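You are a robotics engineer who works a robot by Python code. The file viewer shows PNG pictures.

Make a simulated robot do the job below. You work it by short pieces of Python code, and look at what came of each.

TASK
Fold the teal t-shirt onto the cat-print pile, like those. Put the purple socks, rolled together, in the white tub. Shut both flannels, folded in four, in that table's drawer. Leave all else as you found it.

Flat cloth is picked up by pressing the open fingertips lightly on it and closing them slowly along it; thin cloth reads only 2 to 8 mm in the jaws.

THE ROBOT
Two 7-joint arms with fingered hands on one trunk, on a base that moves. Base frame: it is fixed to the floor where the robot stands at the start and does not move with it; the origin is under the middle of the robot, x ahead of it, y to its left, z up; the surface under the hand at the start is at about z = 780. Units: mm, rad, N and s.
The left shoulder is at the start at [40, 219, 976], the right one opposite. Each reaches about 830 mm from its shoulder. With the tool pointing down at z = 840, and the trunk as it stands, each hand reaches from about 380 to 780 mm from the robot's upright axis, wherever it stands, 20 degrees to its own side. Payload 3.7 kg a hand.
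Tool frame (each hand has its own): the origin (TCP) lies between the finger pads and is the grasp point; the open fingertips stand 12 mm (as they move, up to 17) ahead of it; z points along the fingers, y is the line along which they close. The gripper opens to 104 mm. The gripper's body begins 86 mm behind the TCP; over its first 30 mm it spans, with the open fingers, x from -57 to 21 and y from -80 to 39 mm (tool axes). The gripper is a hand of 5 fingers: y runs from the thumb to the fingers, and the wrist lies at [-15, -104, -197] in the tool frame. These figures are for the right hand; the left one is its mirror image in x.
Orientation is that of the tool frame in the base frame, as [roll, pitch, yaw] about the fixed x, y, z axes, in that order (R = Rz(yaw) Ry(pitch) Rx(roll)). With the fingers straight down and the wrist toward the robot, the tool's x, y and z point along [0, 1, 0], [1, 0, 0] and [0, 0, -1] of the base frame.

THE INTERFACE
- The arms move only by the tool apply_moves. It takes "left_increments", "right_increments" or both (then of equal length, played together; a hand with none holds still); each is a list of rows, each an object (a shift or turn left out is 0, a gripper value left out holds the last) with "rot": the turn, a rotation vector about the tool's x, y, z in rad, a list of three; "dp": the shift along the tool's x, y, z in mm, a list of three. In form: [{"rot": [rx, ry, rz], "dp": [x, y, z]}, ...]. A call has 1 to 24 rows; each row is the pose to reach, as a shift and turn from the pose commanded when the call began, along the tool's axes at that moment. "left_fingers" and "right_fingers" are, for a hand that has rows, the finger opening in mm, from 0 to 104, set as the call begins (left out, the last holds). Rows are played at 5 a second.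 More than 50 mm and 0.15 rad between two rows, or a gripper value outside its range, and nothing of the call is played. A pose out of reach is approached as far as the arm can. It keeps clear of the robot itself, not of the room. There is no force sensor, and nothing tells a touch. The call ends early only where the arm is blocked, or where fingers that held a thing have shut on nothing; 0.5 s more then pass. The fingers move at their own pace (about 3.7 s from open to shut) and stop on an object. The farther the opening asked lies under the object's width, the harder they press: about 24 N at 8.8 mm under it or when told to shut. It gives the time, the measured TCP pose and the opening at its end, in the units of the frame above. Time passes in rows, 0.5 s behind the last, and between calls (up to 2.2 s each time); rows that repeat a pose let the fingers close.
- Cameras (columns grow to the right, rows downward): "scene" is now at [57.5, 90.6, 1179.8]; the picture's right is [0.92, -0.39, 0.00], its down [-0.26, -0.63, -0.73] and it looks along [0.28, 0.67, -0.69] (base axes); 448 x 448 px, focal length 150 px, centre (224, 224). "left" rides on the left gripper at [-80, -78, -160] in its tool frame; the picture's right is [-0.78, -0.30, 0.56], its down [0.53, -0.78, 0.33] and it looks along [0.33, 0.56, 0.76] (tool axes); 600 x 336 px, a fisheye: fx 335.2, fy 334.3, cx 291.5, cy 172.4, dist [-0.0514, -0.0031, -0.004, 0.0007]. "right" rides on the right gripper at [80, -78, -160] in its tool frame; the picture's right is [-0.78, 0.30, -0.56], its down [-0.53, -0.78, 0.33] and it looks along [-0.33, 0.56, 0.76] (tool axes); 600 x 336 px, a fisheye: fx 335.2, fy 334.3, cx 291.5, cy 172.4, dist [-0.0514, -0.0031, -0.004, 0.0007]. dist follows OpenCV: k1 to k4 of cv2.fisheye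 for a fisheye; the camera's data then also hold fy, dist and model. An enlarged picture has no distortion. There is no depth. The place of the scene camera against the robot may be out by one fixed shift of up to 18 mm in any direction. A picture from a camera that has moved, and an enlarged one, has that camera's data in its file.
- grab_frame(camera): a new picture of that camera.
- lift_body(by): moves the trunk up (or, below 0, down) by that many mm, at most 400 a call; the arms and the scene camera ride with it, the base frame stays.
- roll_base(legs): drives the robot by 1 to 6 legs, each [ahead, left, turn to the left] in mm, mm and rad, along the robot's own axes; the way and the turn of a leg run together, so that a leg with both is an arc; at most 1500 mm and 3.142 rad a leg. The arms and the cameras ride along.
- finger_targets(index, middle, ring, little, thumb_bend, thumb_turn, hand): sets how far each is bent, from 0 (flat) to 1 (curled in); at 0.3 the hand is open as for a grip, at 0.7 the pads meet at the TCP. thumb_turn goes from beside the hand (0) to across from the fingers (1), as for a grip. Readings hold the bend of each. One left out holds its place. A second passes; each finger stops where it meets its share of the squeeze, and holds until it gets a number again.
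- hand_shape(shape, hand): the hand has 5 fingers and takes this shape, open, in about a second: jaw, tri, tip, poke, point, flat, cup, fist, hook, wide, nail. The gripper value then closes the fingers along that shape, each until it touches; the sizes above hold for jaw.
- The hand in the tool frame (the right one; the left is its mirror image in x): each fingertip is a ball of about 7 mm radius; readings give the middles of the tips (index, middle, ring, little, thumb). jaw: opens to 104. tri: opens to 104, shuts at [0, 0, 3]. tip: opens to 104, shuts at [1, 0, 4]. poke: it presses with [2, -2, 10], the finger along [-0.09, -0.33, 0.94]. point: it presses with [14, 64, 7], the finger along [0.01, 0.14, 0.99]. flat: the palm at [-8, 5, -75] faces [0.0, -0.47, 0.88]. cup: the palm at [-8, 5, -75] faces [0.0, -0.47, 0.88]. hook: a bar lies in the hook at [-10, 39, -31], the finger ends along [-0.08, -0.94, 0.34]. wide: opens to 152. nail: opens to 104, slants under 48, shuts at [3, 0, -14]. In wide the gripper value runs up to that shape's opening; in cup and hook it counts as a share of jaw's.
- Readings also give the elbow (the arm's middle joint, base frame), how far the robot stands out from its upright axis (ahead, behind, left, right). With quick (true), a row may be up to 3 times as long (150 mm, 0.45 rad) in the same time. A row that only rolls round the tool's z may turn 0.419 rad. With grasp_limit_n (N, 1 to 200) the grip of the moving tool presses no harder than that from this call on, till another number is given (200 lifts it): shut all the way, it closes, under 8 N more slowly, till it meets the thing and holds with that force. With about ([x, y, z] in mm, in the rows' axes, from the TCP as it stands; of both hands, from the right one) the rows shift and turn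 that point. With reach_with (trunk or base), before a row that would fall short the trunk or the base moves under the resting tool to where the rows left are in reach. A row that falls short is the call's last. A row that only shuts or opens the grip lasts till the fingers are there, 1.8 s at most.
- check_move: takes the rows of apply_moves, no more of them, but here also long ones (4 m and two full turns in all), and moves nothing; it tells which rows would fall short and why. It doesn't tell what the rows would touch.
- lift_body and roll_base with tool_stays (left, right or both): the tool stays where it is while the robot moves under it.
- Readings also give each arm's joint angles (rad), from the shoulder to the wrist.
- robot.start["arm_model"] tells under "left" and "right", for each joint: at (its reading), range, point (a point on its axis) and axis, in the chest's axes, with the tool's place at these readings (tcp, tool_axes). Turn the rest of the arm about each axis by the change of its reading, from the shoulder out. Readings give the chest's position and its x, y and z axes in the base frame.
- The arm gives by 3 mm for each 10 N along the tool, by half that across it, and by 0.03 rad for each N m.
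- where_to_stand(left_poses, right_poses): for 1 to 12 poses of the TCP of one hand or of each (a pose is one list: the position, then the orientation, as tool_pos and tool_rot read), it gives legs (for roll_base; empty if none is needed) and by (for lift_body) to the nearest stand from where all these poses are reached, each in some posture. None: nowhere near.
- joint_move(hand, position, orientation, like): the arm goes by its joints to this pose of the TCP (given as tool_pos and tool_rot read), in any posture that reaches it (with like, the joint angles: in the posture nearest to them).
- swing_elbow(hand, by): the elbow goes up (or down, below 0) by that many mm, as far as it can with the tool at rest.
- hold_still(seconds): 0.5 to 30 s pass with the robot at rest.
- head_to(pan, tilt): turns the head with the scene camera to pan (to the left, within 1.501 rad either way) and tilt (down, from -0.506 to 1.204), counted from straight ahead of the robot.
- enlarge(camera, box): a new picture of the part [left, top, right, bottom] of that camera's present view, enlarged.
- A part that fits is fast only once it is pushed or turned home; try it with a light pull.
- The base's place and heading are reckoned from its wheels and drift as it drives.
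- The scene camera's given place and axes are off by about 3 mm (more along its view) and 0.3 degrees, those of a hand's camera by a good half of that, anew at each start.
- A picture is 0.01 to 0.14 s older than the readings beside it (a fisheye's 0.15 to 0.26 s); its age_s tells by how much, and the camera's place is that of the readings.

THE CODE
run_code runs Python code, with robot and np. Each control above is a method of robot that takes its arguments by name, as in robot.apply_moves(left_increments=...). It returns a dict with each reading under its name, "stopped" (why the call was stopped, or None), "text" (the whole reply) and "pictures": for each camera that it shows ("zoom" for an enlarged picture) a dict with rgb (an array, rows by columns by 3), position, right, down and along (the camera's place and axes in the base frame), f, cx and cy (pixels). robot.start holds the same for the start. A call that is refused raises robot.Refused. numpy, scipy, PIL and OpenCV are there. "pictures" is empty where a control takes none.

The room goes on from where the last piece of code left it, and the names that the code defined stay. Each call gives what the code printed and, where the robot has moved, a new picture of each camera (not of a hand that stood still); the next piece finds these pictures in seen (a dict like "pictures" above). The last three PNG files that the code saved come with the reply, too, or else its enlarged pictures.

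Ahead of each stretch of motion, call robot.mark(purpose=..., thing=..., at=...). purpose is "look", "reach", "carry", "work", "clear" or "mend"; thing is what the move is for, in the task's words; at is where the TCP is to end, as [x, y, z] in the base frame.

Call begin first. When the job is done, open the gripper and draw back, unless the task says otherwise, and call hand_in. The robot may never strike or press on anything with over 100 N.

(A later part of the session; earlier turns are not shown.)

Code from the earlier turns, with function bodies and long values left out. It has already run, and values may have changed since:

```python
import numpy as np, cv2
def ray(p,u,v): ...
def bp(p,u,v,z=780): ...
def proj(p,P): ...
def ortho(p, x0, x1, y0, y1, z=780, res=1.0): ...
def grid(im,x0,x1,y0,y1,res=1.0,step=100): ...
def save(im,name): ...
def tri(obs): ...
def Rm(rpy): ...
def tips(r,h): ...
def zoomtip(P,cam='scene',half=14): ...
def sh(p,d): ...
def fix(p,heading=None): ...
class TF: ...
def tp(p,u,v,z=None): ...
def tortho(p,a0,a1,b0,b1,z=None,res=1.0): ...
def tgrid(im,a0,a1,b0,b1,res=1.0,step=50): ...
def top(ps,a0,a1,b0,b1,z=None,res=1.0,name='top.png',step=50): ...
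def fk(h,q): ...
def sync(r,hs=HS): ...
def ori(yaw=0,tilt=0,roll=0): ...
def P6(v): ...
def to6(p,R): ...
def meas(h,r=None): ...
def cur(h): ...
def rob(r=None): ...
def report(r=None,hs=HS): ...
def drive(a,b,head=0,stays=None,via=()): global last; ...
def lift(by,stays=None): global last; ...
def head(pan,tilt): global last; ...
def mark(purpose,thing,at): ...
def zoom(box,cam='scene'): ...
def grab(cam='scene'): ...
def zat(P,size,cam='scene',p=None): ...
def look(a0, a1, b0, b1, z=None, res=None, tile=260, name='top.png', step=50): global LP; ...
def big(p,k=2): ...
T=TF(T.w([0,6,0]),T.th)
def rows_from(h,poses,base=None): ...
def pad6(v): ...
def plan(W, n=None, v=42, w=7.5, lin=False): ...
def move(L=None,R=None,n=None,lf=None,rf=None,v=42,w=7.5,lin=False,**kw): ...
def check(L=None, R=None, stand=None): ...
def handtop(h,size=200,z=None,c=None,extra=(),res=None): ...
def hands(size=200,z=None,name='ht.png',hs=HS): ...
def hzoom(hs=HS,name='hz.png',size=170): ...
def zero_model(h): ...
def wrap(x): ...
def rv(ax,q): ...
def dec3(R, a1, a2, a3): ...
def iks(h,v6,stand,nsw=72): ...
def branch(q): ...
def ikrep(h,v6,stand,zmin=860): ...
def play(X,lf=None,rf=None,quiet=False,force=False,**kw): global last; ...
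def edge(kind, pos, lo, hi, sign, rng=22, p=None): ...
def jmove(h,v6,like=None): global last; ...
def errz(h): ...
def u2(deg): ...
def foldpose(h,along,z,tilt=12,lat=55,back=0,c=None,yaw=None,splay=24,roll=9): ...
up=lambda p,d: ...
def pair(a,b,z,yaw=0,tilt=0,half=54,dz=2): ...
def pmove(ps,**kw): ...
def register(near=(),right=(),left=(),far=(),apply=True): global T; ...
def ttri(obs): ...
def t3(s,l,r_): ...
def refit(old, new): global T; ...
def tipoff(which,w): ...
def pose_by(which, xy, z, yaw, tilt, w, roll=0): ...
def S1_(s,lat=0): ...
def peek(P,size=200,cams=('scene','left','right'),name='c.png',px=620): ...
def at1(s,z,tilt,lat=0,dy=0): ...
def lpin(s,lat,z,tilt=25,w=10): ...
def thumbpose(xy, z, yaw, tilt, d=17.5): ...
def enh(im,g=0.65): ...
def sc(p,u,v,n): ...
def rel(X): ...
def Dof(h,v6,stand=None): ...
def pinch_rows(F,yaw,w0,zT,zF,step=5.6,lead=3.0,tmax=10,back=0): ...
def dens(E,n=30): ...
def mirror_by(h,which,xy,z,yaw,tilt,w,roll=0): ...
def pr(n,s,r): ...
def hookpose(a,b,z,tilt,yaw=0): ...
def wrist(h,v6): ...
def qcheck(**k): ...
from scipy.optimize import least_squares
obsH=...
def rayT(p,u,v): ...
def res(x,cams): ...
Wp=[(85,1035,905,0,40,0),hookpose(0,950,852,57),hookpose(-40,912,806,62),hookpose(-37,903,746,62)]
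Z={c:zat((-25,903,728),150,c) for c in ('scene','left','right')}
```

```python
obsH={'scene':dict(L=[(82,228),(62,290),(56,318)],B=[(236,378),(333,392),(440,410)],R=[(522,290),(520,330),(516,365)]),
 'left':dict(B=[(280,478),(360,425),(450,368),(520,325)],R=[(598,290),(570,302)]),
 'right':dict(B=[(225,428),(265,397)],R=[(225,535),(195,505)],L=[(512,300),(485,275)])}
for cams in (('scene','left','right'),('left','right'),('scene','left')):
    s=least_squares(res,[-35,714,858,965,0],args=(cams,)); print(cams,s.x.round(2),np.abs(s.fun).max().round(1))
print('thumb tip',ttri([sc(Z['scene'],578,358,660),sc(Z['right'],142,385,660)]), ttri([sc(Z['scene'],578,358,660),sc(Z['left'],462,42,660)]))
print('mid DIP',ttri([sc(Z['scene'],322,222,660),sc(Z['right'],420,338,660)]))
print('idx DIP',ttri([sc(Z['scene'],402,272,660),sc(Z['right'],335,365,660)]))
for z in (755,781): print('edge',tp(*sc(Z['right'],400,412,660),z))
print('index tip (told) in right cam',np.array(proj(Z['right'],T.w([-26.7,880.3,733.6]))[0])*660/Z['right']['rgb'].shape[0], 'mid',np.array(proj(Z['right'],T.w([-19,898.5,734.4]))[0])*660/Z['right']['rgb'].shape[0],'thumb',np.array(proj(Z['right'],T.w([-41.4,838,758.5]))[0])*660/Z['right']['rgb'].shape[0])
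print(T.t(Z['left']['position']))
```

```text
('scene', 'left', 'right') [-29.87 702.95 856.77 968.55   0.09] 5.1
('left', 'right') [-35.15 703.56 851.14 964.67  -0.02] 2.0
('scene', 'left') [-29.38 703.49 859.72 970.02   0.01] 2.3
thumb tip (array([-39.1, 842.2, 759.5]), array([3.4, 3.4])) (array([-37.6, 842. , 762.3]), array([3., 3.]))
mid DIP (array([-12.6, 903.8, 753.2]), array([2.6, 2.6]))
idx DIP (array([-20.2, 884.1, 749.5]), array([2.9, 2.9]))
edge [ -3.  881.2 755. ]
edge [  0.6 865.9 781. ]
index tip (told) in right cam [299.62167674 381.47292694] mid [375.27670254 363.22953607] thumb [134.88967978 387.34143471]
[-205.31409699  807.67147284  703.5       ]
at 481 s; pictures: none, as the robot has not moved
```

```python
mark('reach','drawer',hookpose(-33,900,700,62))
last=robot.finger_targets(little=0.1,hand='left')
print(T.t(tips(last,'left')).round(1))
H0=hookpose(-33,900,700,62)
move(L=[hookpose(-33,900,728,62),H0],n=[2,3],quiet=True)
report(hs=('left',))
Z={c:zat((-25,903,710),150,c) for c in ('scene','left','right')}
save(np.hstack([cv2.resize(Z[c]['rgb'],(660,660),interpolation=cv2.INTER_CUBIC) for c in Z]),'c.png')
```

```text
[[-26.7 880.1 733.6]
 [-19.  898.3 734.4]
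 [-26.6 915.6 731.5]
 [-31.7 934.9 738.8]
 [-41.4 837.8 758.5]]
t 483.6 stopped None robot [-401.2  827.    -0.2 1119.8]
  left meas [-22.8 884.7 651.9  -0.1  61.9   0. ] err [ 1.1 -0.3  0.9 -0.1 -0.1  0. ] w 36.1 elbow [-321. 1132.  817.]
     q [0.117, 0.332, -1.374, 1.342, -1.651, -1.398, 2.143] bend [0.59, 0.52, 0.57, 0.37, 0.77, 0.13]
     tips [[-21.5, 876.4, 689.9], [-14.5, 895.2, 689.9], [-23.1, 911.9, 687.1], [-17.4, 934.8, 708.2], [-37.0, 834.7, 714.1]]
at 484 s; pictures: scene, left, c.png
```

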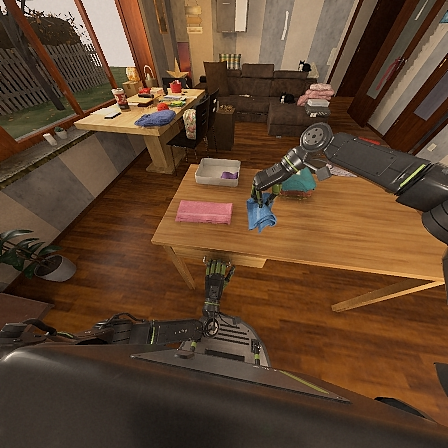

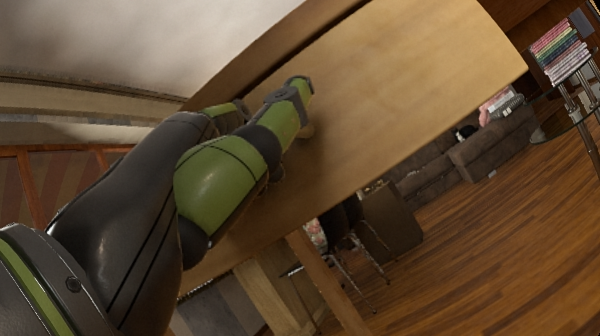

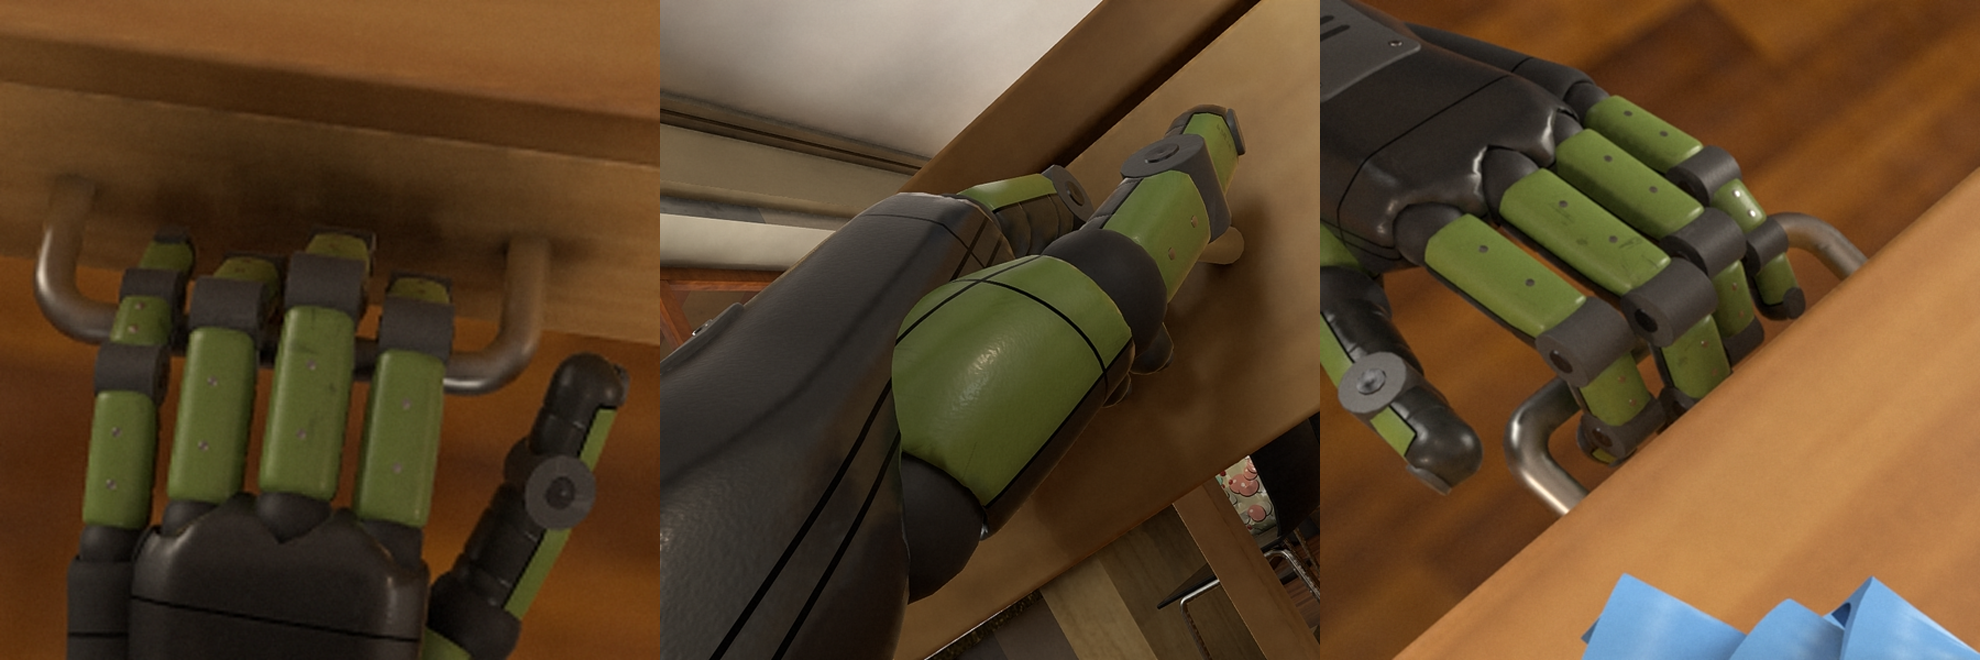

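```python
mark('work','drawer',hookpose(-240,900,699,62))
move(L=[hookpose(-70,900,699,62)],n=[5],lin=True,quiet=True)
report(hs=('left',))
peek((-50,903,720),260,cams=('scene','left','right'))
```

```text
t 485.1 stopped None robot [-401.2  827.    -0.2 1120. ]
  left meas [-53.2 885.5 651.1  -0.4  60.9   0.4] err [ 7.8  0.5  1.1 -0.4 -1.1  0.4] w 35.6 elbow [-339. 1139.  817.]
     q [0.061, 0.354, -1.389, 1.396, -1.674, -1.431, 2.112] bend [0.56, 0.52, 0.55, 0.13, 0.77, 0.13]
     tips [[-50.8, 877.8, 690.4], [-44.2, 895.8, 689.0], [-50.1, 913.0, 688.2], [-44.6, 937.6, 722.3], [-66.2, 835.3, 713.3]]
at 485 s; pictures: scene, left, c.png
```

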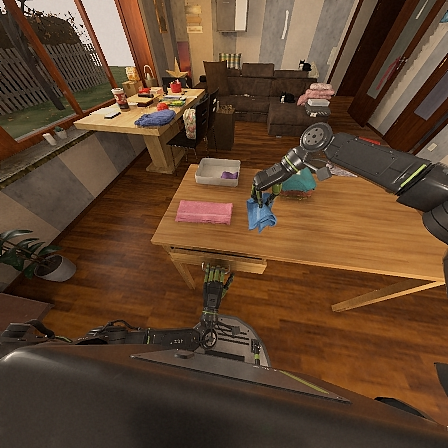

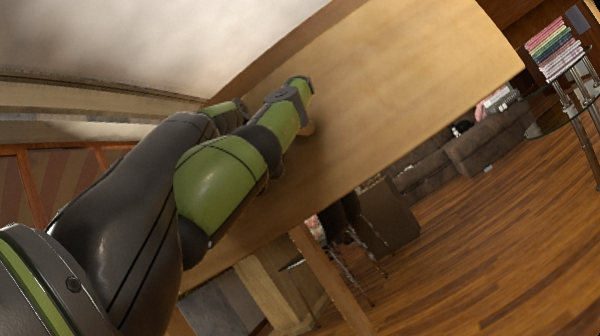

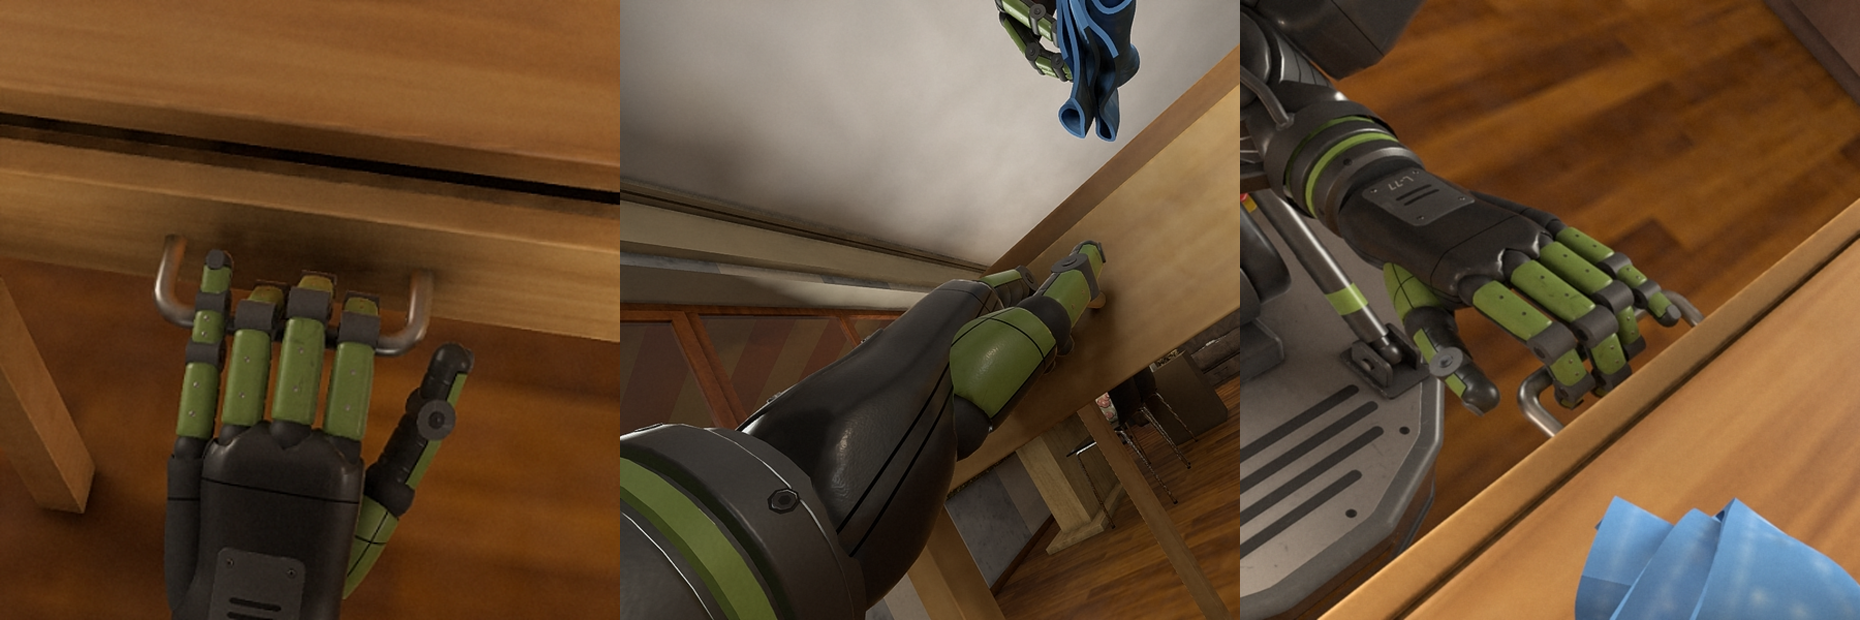

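```python
move(L=[hookpose(-192,900,699,62)],n=[8],lin=True,quiet=True)
report(hs=('left',))
peek((-60,905,700),520,cams=('scene','left','right'))
```

```text
t 487.1 stopped None robot [-401.2  827.    -0.2 1119.7]
  left meas [-175.6  885.1  651.3   -0.4   60.9    0.4] err [ 7.3  0.1  1.3 -0.4 -1.1  0.4] w 35.4 elbow [-398. 1144.  820.]
     q [-0.129, 0.372, -1.503, 1.426, -1.815, -1.635, 2.087] bend [0.56, 0.52, 0.55, 0.1, 0.77, 0.13]
     tips [[-173.2, 877.4, 690.6], [-166.6, 895.4, 689.2], [-172.6, 912.5, 688.4], [-166.6, 937.4, 725.1], [-188.7, 834.9, 713.5]]
at 487 s; pictures: scene, left, c.png
```

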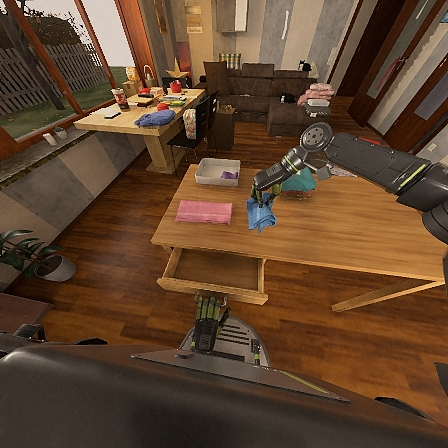

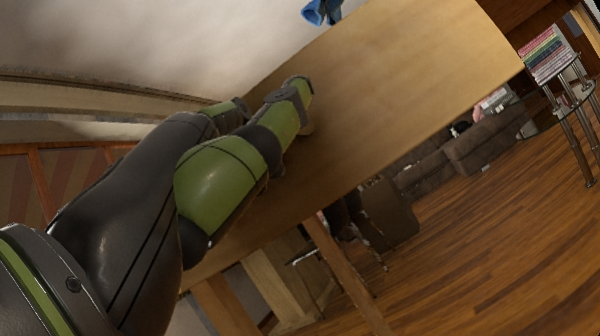

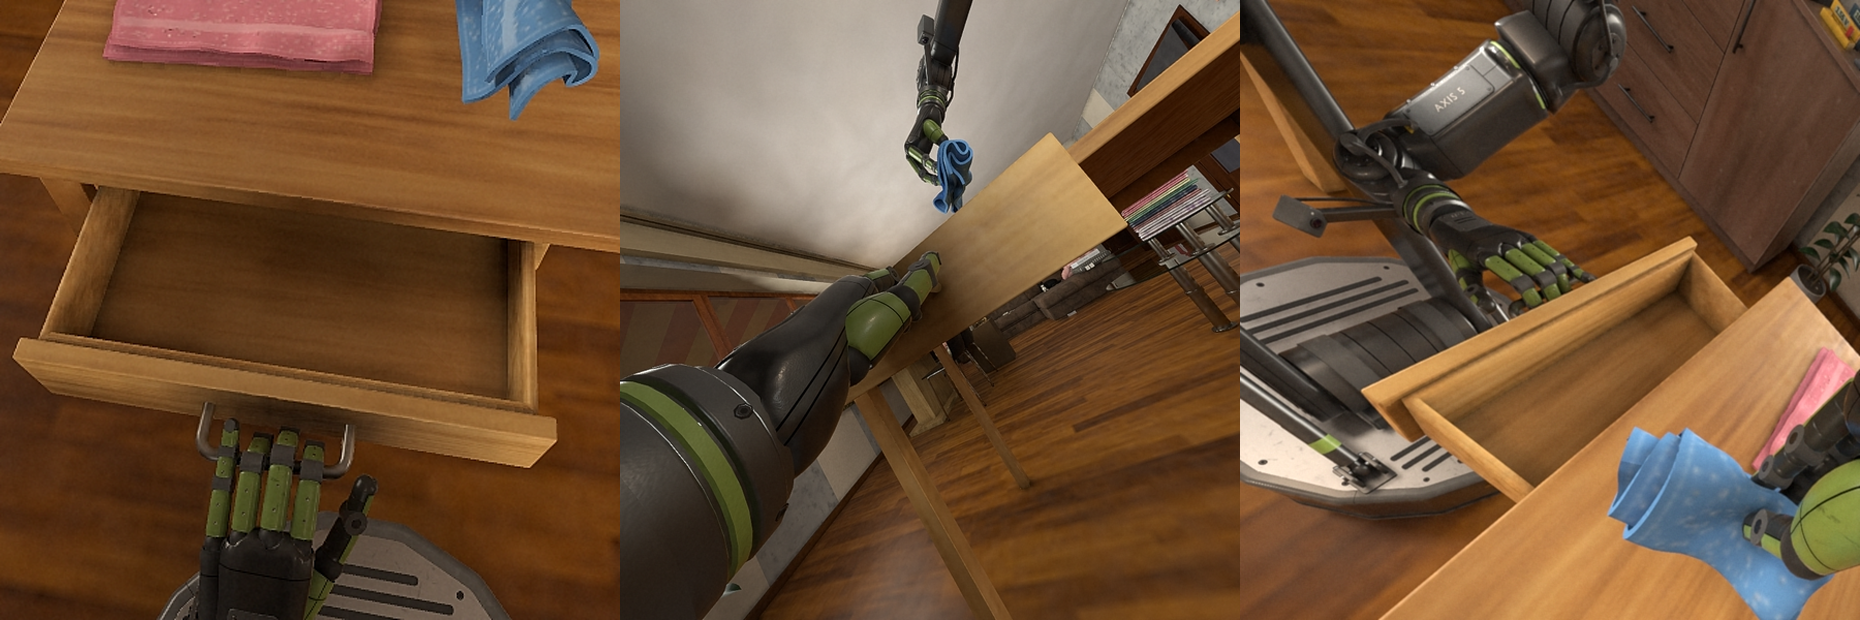

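```python
for a in (-221,-250):
    move(L=[hookpose(a,900,699,62)],n=[3],lin=True,quiet=True)
    e=(meas('left')-cur('left')).round(1); print(a,e)
    if e[0]>11: break
report(hs=('left',))
Z={c:zat((-100,905,700),480,c) for c in ('scene','right')}
save(np.hstack([cv2.resize(Z[c]['rgb'],(950,950),interpolation=cv2.INTER_CUBIC) for c in Z]),'c.png')
```

```text
-221 [ 7.  -0.3  1.4 -0.4 -1.1  0.4]
-250 [ 7.2 -0.7  1.4  0.1 -1.  -0.1]
t 489.0 stopped None robot [-401.2  827.    -0.2 1119.7]
  left meas [-233.8  884.3  651.4    0.1   61.    -0.1] err [ 7.2 -0.7  1.4  0.1 -1.  -0.1] w 35.2 elbow [-428. 1139.  823.]
     q [-0.222, 0.356, -1.546, 1.379, -1.888, -1.733, 2.098] bend [0.55, 0.52, 0.54, 0.1, 0.77, 0.13]
     tips [[-229.8, 876.4, 691.7], [-224.9, 894.9, 689.2], [-229.4, 912.4, 689.3], [-225.0, 937.0, 725.1], [-246.8, 834.4, 713.8]]
at 489 s; pictures: scene, left, c.png
```

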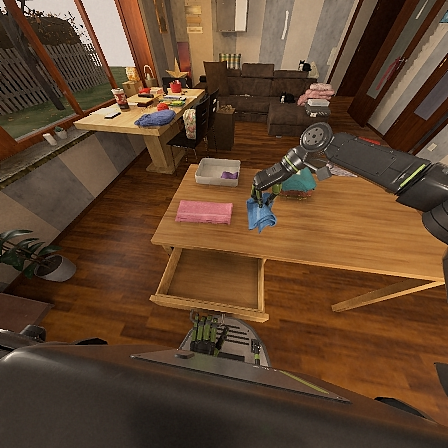

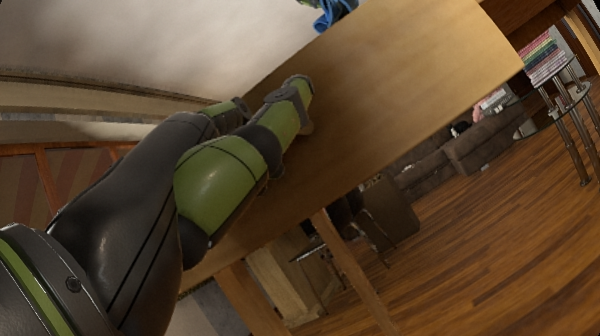

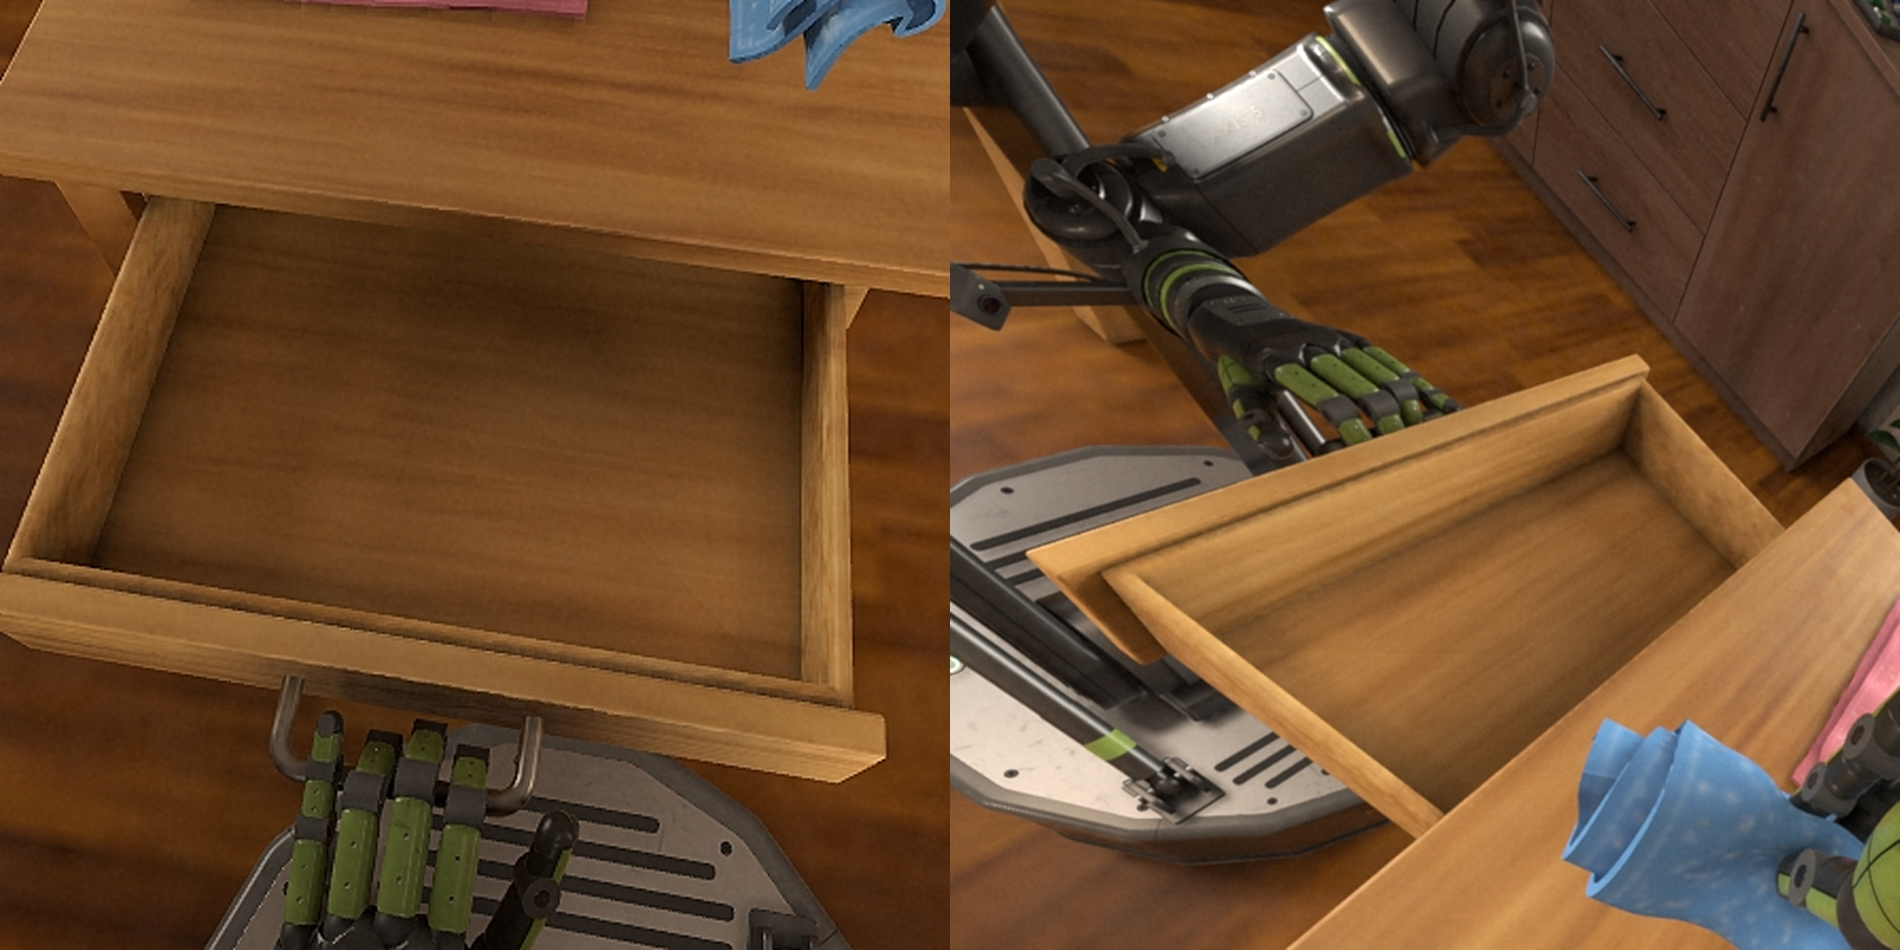

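```python
def pr2(n,s,r): print(n,*ttri([sc(Z['scene'],*s,950),sc(Z['right'],r[0]-950,r[1],950)]))
pr2('front top right outer',(886,740),(1027,552))
pr2('front bottom right outer',(840,782),(1143,664))
pr2('box rim front right outer',(851,694),(1103,572))
pr2('box rim front right inner',(836,688),(1140,574))
pr2('box rim front left inner',(22,558),(1638,392))
# floor/left wall line from both cameras
def line_fit(ps_,pr_,axis=0):
    def rs(x):
        r=[]
        for p,pts,off in ((Z['scene'],ps_,0),(Z['right'],pr_,950)):
            for u,v in pts:
                o,d=rayT(*sc(p,u-off,v,950)); e=np.array([1,0,0.]); P0=np.array([0,x[0],x[1]])
                n=np.cross(d,e); n/=np.linalg.norm(n); r.append((P0-o)@n)
        return r
    s=least_squares(rs,[1080,670]); return s.x.round(1),np.round(s.fun,1)
print('floor-left',line_fit([(215,207),(160,370),(98,560)],[(1622,452),(1680,512),(1738,567)]))
for z in (655,662,670):
    print(z,'floor right',tp(*sc(Z['scene'],803,300,950),z),tp(*sc(Z['scene'],801,670,950),z),'floor left',tp(*sc(Z['scene'],160,370,950),z),'front (right cam)',tp(*sc(Z['right'],1622-950,452,950),z),tp(*sc(Z['right'],1400-950,565,950),z))
```

```text
front top right outer [-196.2  709.5  756.1] [5.5 5.5]
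front bottom right outer [-197.9  707.5  636.8] [2. 2.]
box rim front right outer [-181.1  722.   750.6] [5.6 5.6]
box rim front right inner [-178.4  729.3  746. ] [3.5 3.5]
box rim front left inner [-182.9 1091.6  736.9] [5.9 5.9]
floor-left (array([1096.2,  657. ]), array([ 2.8,  0.3, -3.1, -1.7, -1.3,  2.9]))
655 floor right [ 41.7 733.1 655. ] [-155.4  731.7  655. ] floor left [ -57.5 1097.3  655. ] front (right cam) [-185.7 1095.7  655. ] [-178.2  850.3  655. ]
662 floor right [ 38.3 734.3 662. ] [-156.7  732.9  662. ] floor left [ -59.9 1094.6  662. ] front (right cam) [-182.1 1089.1  662. ] [-174.7  847.6  662. ]
670 floor right [ 34.4 735.6 670. ] [-158.2  734.2  670. ] floor left [ -62.6 1091.5  670. ] front (right cam) [-177.9 1081.7  670. ] [-170.7  844.5  670. ]
at 489 s; pictures: none, as the robot has not moved
```

```python
Wp=[hookpose(-240,900,701,62),hookpose(-239,900,748,62),hookpose(-236,905,802,62),hookpose(-170,925,850,58),hookpose(-60,945,865,52)]
print([Dof('left',p) for p in Wp]); qcheck(L=Wp)
mark('clear','drawer',Wp[-1])
move(L=Wp,n=[1,3,2,3,4],quiet=True)
report(hs=('left',))
peek((107,770,925),220,cams=('scene','left','right'))
```

```text
[498, 454, 402, 327, 295]
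every row is in reach
Traceback (most recent call last):
  File "code211", line 4, in <module>
    move(L=Wp,n=[1,3,2,3,4],quiet=True)
    ~~~~^^^^^^^^^^^^^^^^^^^^^^^^^^^^^^^
  File "code11", line 49, in move
    return play(plan(W,n,v,w,lin),lf,rf,**kw)
  File "code19", line 8, in play
    if 'every row is in reach' not in c['text']: raise Exception('NOT PLAYED: '+c['text'])
                                                 ^^^^^^^^^^^^^^^^^^^^^^^^^^^^^^^^^^^^^^^^^
Exception: NOT PLAYED: left hand would fall short: row 7 (row 7: the arm would meet the robot's body; short by 6.0 mm and 0.0 rad; another posture of the arm reaches the last pose; with reach_with the robot looks for a place from which the rows are in reach)
left fingertips at the last pose, as now bent (base frame): [[143.0, 668.0, 854.0], [140.0, 687.0, 850.0], [129.0, 701.0, 852.0], [131.0, 728.0, 887.0], [145.0, 624.0, 879.0]]
at 489 s; pictures: scene
```

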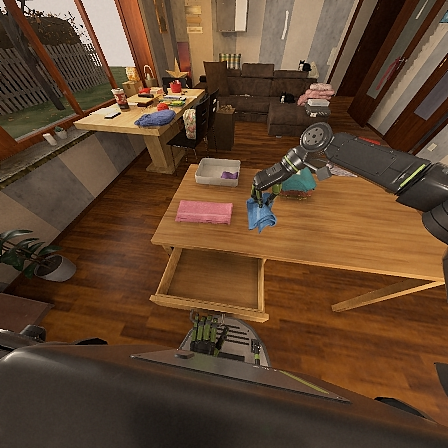

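```python
def tryplan(L=None,R=None,n=None,lin=False):
    W={}
    if L is not None: W['left']=L
    if R is not None: W['right']=R
    X=plan(W,n,42,7.5,lin); N=len(next(iter(X.values())))
    idx=np.unique(np.linspace(0,N-1,min(N,24)).round().astype(int))
    c=robot.check_move(**{h+'_increments':rows_from(h,[P6(x) for x in X[h][idx]]) for h in X})
    t='\n'.join(l for l in c['text'].split('\n') if 'fingertips' not in l)[:400]; print(N,'rows:',t); return 'every row' in t
Wp=[hookpose(-240,900,701,62),hookpose(-239,902,748,63),hookpose(-230,920,795,65),hookpose(-160,940,838,62),hookpose(-55,950,862,54)]
print([Dof('left',p) for p in Wp],[wrist('left',p).tolist() for p in Wp])
if tryplan(L=Wp,n=[1,3,2,3,4]):
    mark('clear','drawer',Wp[-1])
    move(L=Wp,n=[1,3,2,3,4],quiet=True)
    report(hs=('left',))
    peek((107,770,925),220,cams=('scene','left','right'))
```

```text
[498, 457, 412, 347, 305] [[-454.0, 900.0, 653.0], [-452.0, 902.0, 696.0], [-441.0, 920.0, 736.0], [-374.0, 940.0, 790.0], [-273.0, 950.0, 844.0]]
13 rows: every row is in reach
t 492.2 stopped None robot [-401.3  827.    -0.2 1119.6]
  left meas [-52.  935.9 812.5   0.5  54.1  -0.5] err [ 0.8  0.9  0.3  0.5  0.1 -0.5] w 35.9 elbow [-339. 1237.  865.]
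     q [0.066, 0.696, -1.309, 2.231, -1.36, -1.363, 1.585] bend [0.59, 0.52, 0.58, 0.1, 0.77, 0.13]
     tips [[-45.7, 928.3, 849.2], [-38.7, 946.6, 848.9], [-46.9, 964.3, 847.1], [-34.6, 988.9, 884.4], [-57.4, 886.3, 876.2]]
at 492 s; pictures: scene, left, c.png
```

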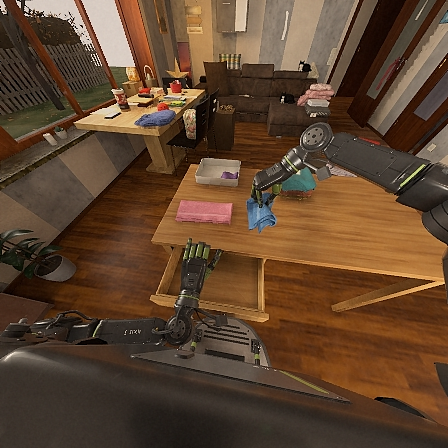

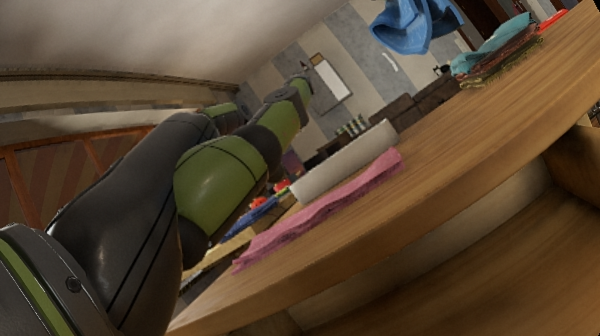

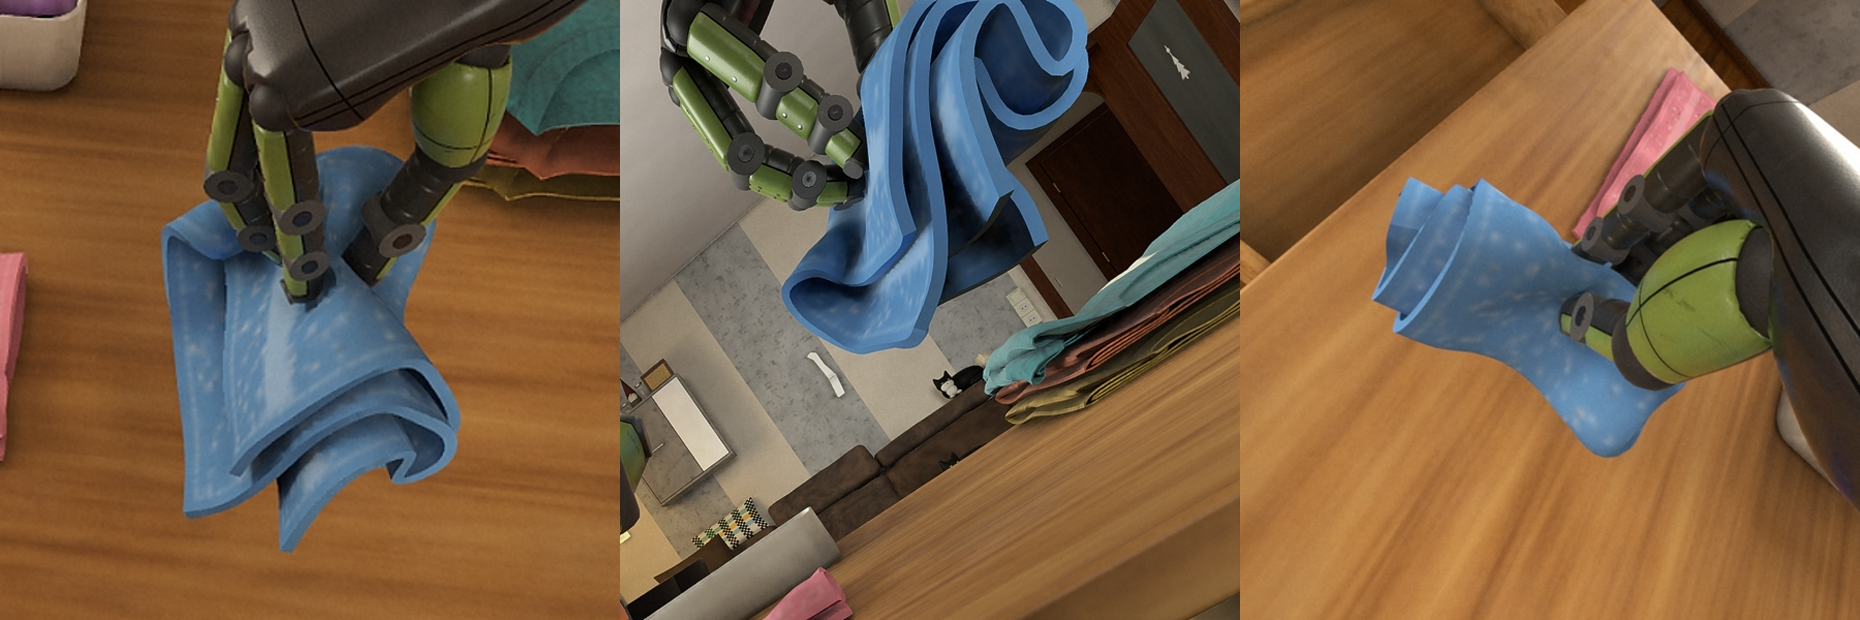

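```python
Z={c:zat((90,770,925),200,c) for c in ('scene','left','right')}
save(np.hstack([cv2.resize(Z[c]['rgb'],(660,660),interpolation=cv2.INTER_CUBIC) for c in Z]),'c.png')
print(T.t(Z['left']['position']), meas('right'))
```

```text
[-227.61299669  855.4869418   844.        ] [106.48638786 770.25947414 946.5        103.22421396   0.0912516   -0.22918341]
at 492 s; pictures: c.png
```

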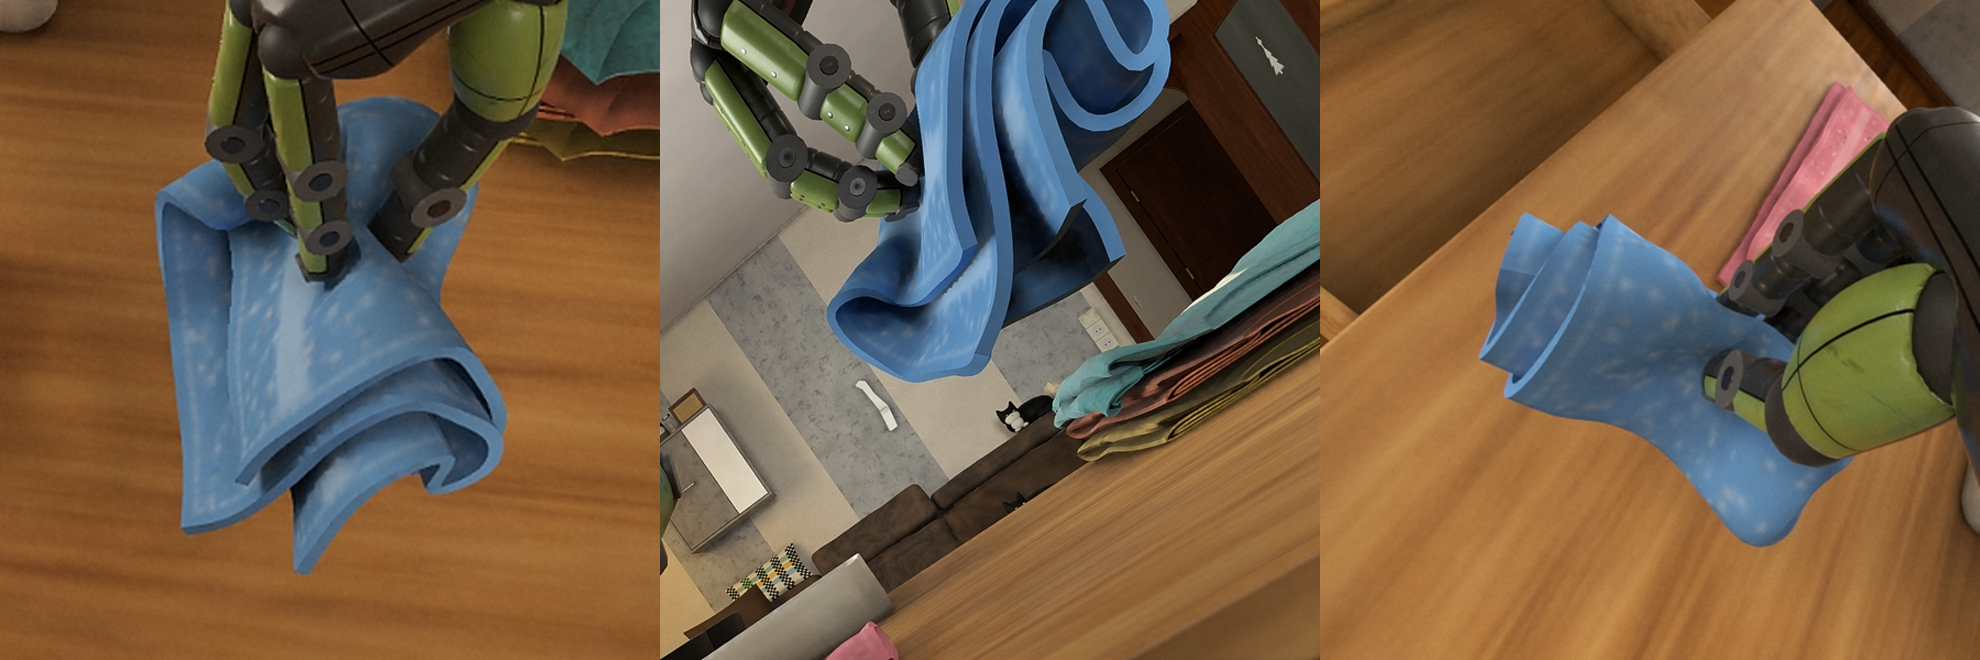

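```python
def pr3(n,s,l=None,r=None):
    o=[sc(Z['scene'],*s,660)] if s else []
    if l: o.append(sc(Z['left'],l[0]-660,l[1],660))
    if r: o.append(sc(Z['right'],r[0]-1320,r[1],660))
    X,e=ttri(o); print(n,X,'rel',(X-meas('right')[:3]).round(),e)
pr3('L3 corner',(184,530),(982,366))
pr3('L4 corner',(242,482),(969,252))
pr3('L2 corner',(300,571),(1077,204))
pr3('inner fold near',(440,490),(1135,67),(1482,358))
pr3('outer fold near',None,(1100,128),(1508,395))
pr3('far loop',(160,200),(830,315))
pr3('index tip',(325,268),(903,160))
for z in (880,890,900): print('L1 corner',z,tp(*sc(Z['left'],1122-660,257,660),z))
```

```text
L3 corner [ 53.7 800.8 864.5] rel [-53.  31. -82.] [3.3 3.3]
L4 corner [ 51.3 787.1 894.8] rel [-55.  17. -52.] [3.4 3.4]
L2 corner [ 28.9 767.  883.2] rel [-78.  -3. -63.] [4.2 4.2]
inner fold near [ 51.8 725.7 903.8] rel [-55. -45. -43.] [8.3 3.5 8.4]
outer fold near [ 69.6 722.7 902.3] rel [-37. -48. -44.] [9.2 9.2]
far loop [137.6 819.8 925.4] rel [ 31.  50. -21.] [3.9 3.9]
index tip [ 96.7 773.9 943.2] rel [-10.   4.  -3.] [1.2 1.2]
L1 corner 880 [224.3 689.1 880. ]
L1 corner 890 [349.8 642.8 890. ]
L1 corner 900 [475.3 596.6 900. ]
at 492 s; pictures: none, as the robot has not moved
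```

```python
LL=[(50,975,850,-14,44,0),(125,1000,862,-42,24,0),(170,1008,864,-68,8,0),(185,1010,858,-86,0,0)]
RR=[(100,772,944,103,0,0),(40,782,930,100,0,0),(-70,828,885,93,0,0),(-100,850,790,90,4,0)]
print([Dof('left',p) for p in LL],[Dof('right',p) for p in RR])
if tryplan(L=LL,R=RR,n=[4,4,4,4]):
    mark('carry','blue flannel',RR[-1])
    last=robot.hand_shape(shape='jaw',hand='left')
    move(L=LL,R=RR,n=[4,4,4,4],lf=56,quiet=True)
    report()
    peek((-100,850,720),330,cams=('scene','right'),px=800)
```

```text
[289, 393, 509, 561] [505, 441, 336, 335]
17 rows: every row is in reach
t 497.9 stopped None robot [-401.2  826.9   -0.2 1118.8]
  left meas [ 185.2 1011.4  858.5  -86.1    0.1   -0.1] err [ 0.2  1.4  0.5 -0.1  0.1 -0.1] w 56.8 elbow [ -76. 1178. 1166.]
     q [1.78, 0.468, -2.351, 0.962, -0.265, 1.028, 1.587] bend [0.49, 0.48, 0.48, 0.49, 0.48, 0.99]
     tips [[181.6, 976.0, 855.4], [198.8, 977.0, 853.6], [214.4, 976.9, 858.1], [230.7, 978.0, 870.9], [182.7, 1046.7, 855.5]]
  right meas [-99.8 850.1 789.6  89.9   4.1   0.1] err [ 0.2  0.1 -0.4 -0.1  0.1  0.1] w 0.0 elbow [ -85.  455. 1080.]
     q [1.457, 0.565, -1.967, 2.133, 1.134, -0.531, 0.14] bend [0.7, 0.7, 0.71, 0.71, 0.62, 1.0]
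     tips [[-106.2, 852.9, 785.6], [-85.8, 852.8, 784.7], [-72.0, 851.1, 788.6], [-55.9, 850.7, 800.9], [-98.2, 831.3, 785.2]]
at 499 s; pictures: scene, right, left, c.png
```

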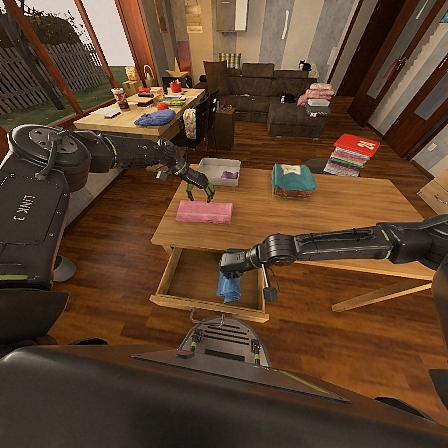

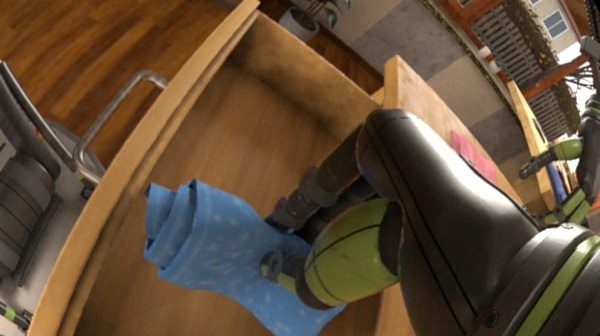

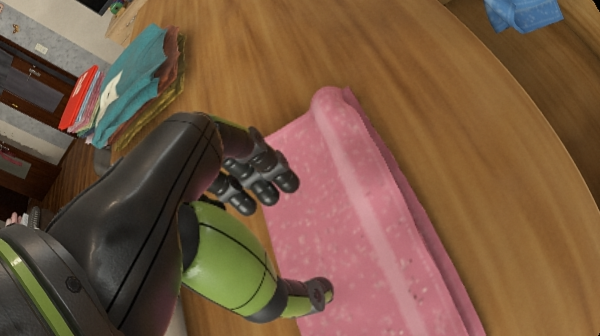

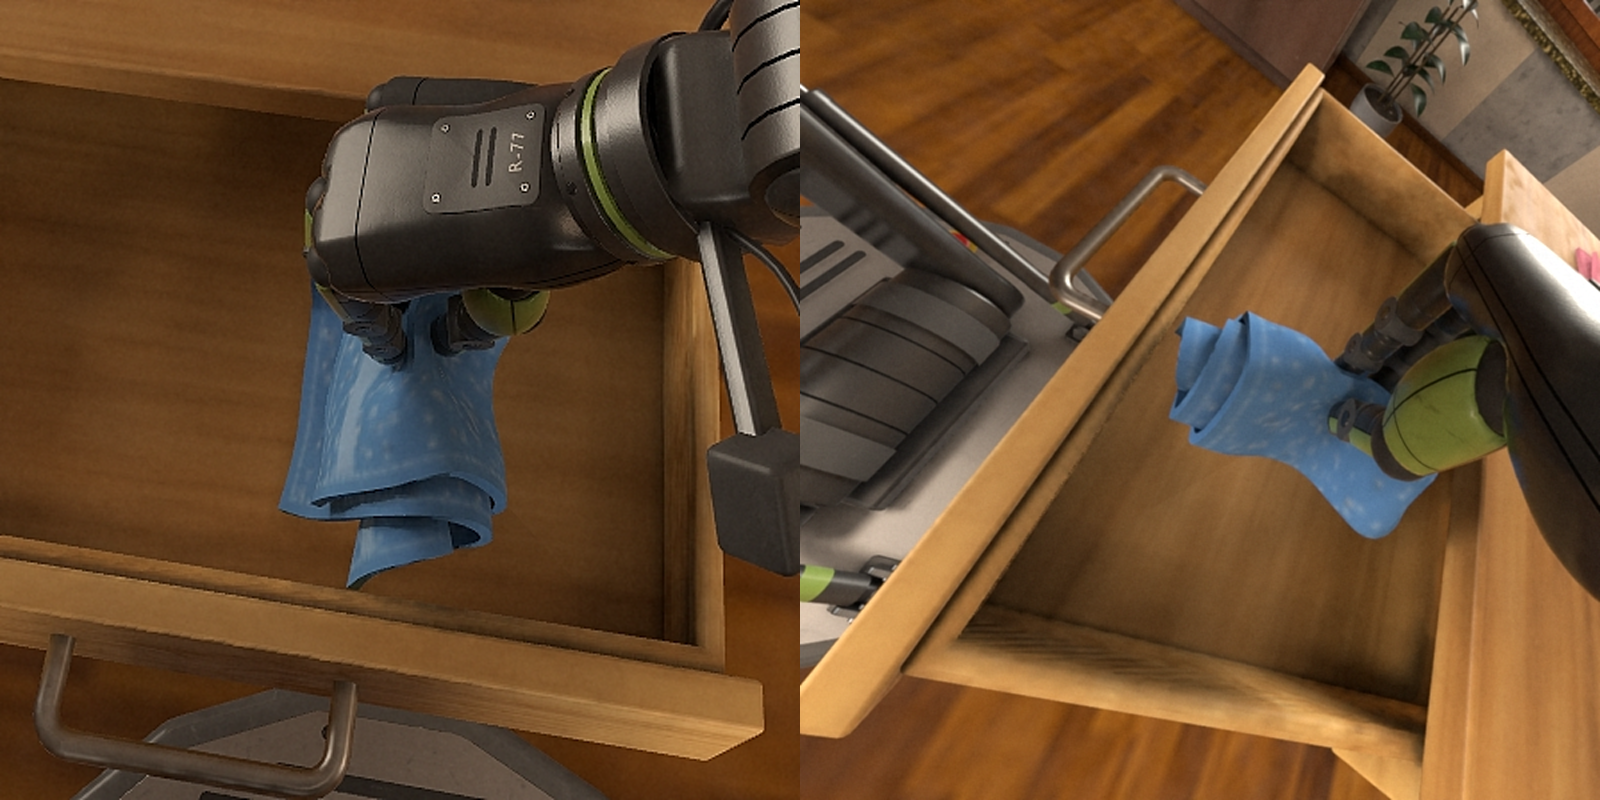

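```python
Z={c:zat((-100,800,690),300,c) for c in ('scene','right')}
save(np.hstack([cv2.resize(np.clip(Z[c]['rgb'].astype(float)*1.5,0,255).astype(np.uint8),(950,950),interpolation=cv2.INTER_CUBIC) for c in Z]),'c.png')
print(T.t(Z['right']['position']))
```

```text
[-178.88632971  760.83705049  944.1       ]
at 499 s; pictures: c.png
```

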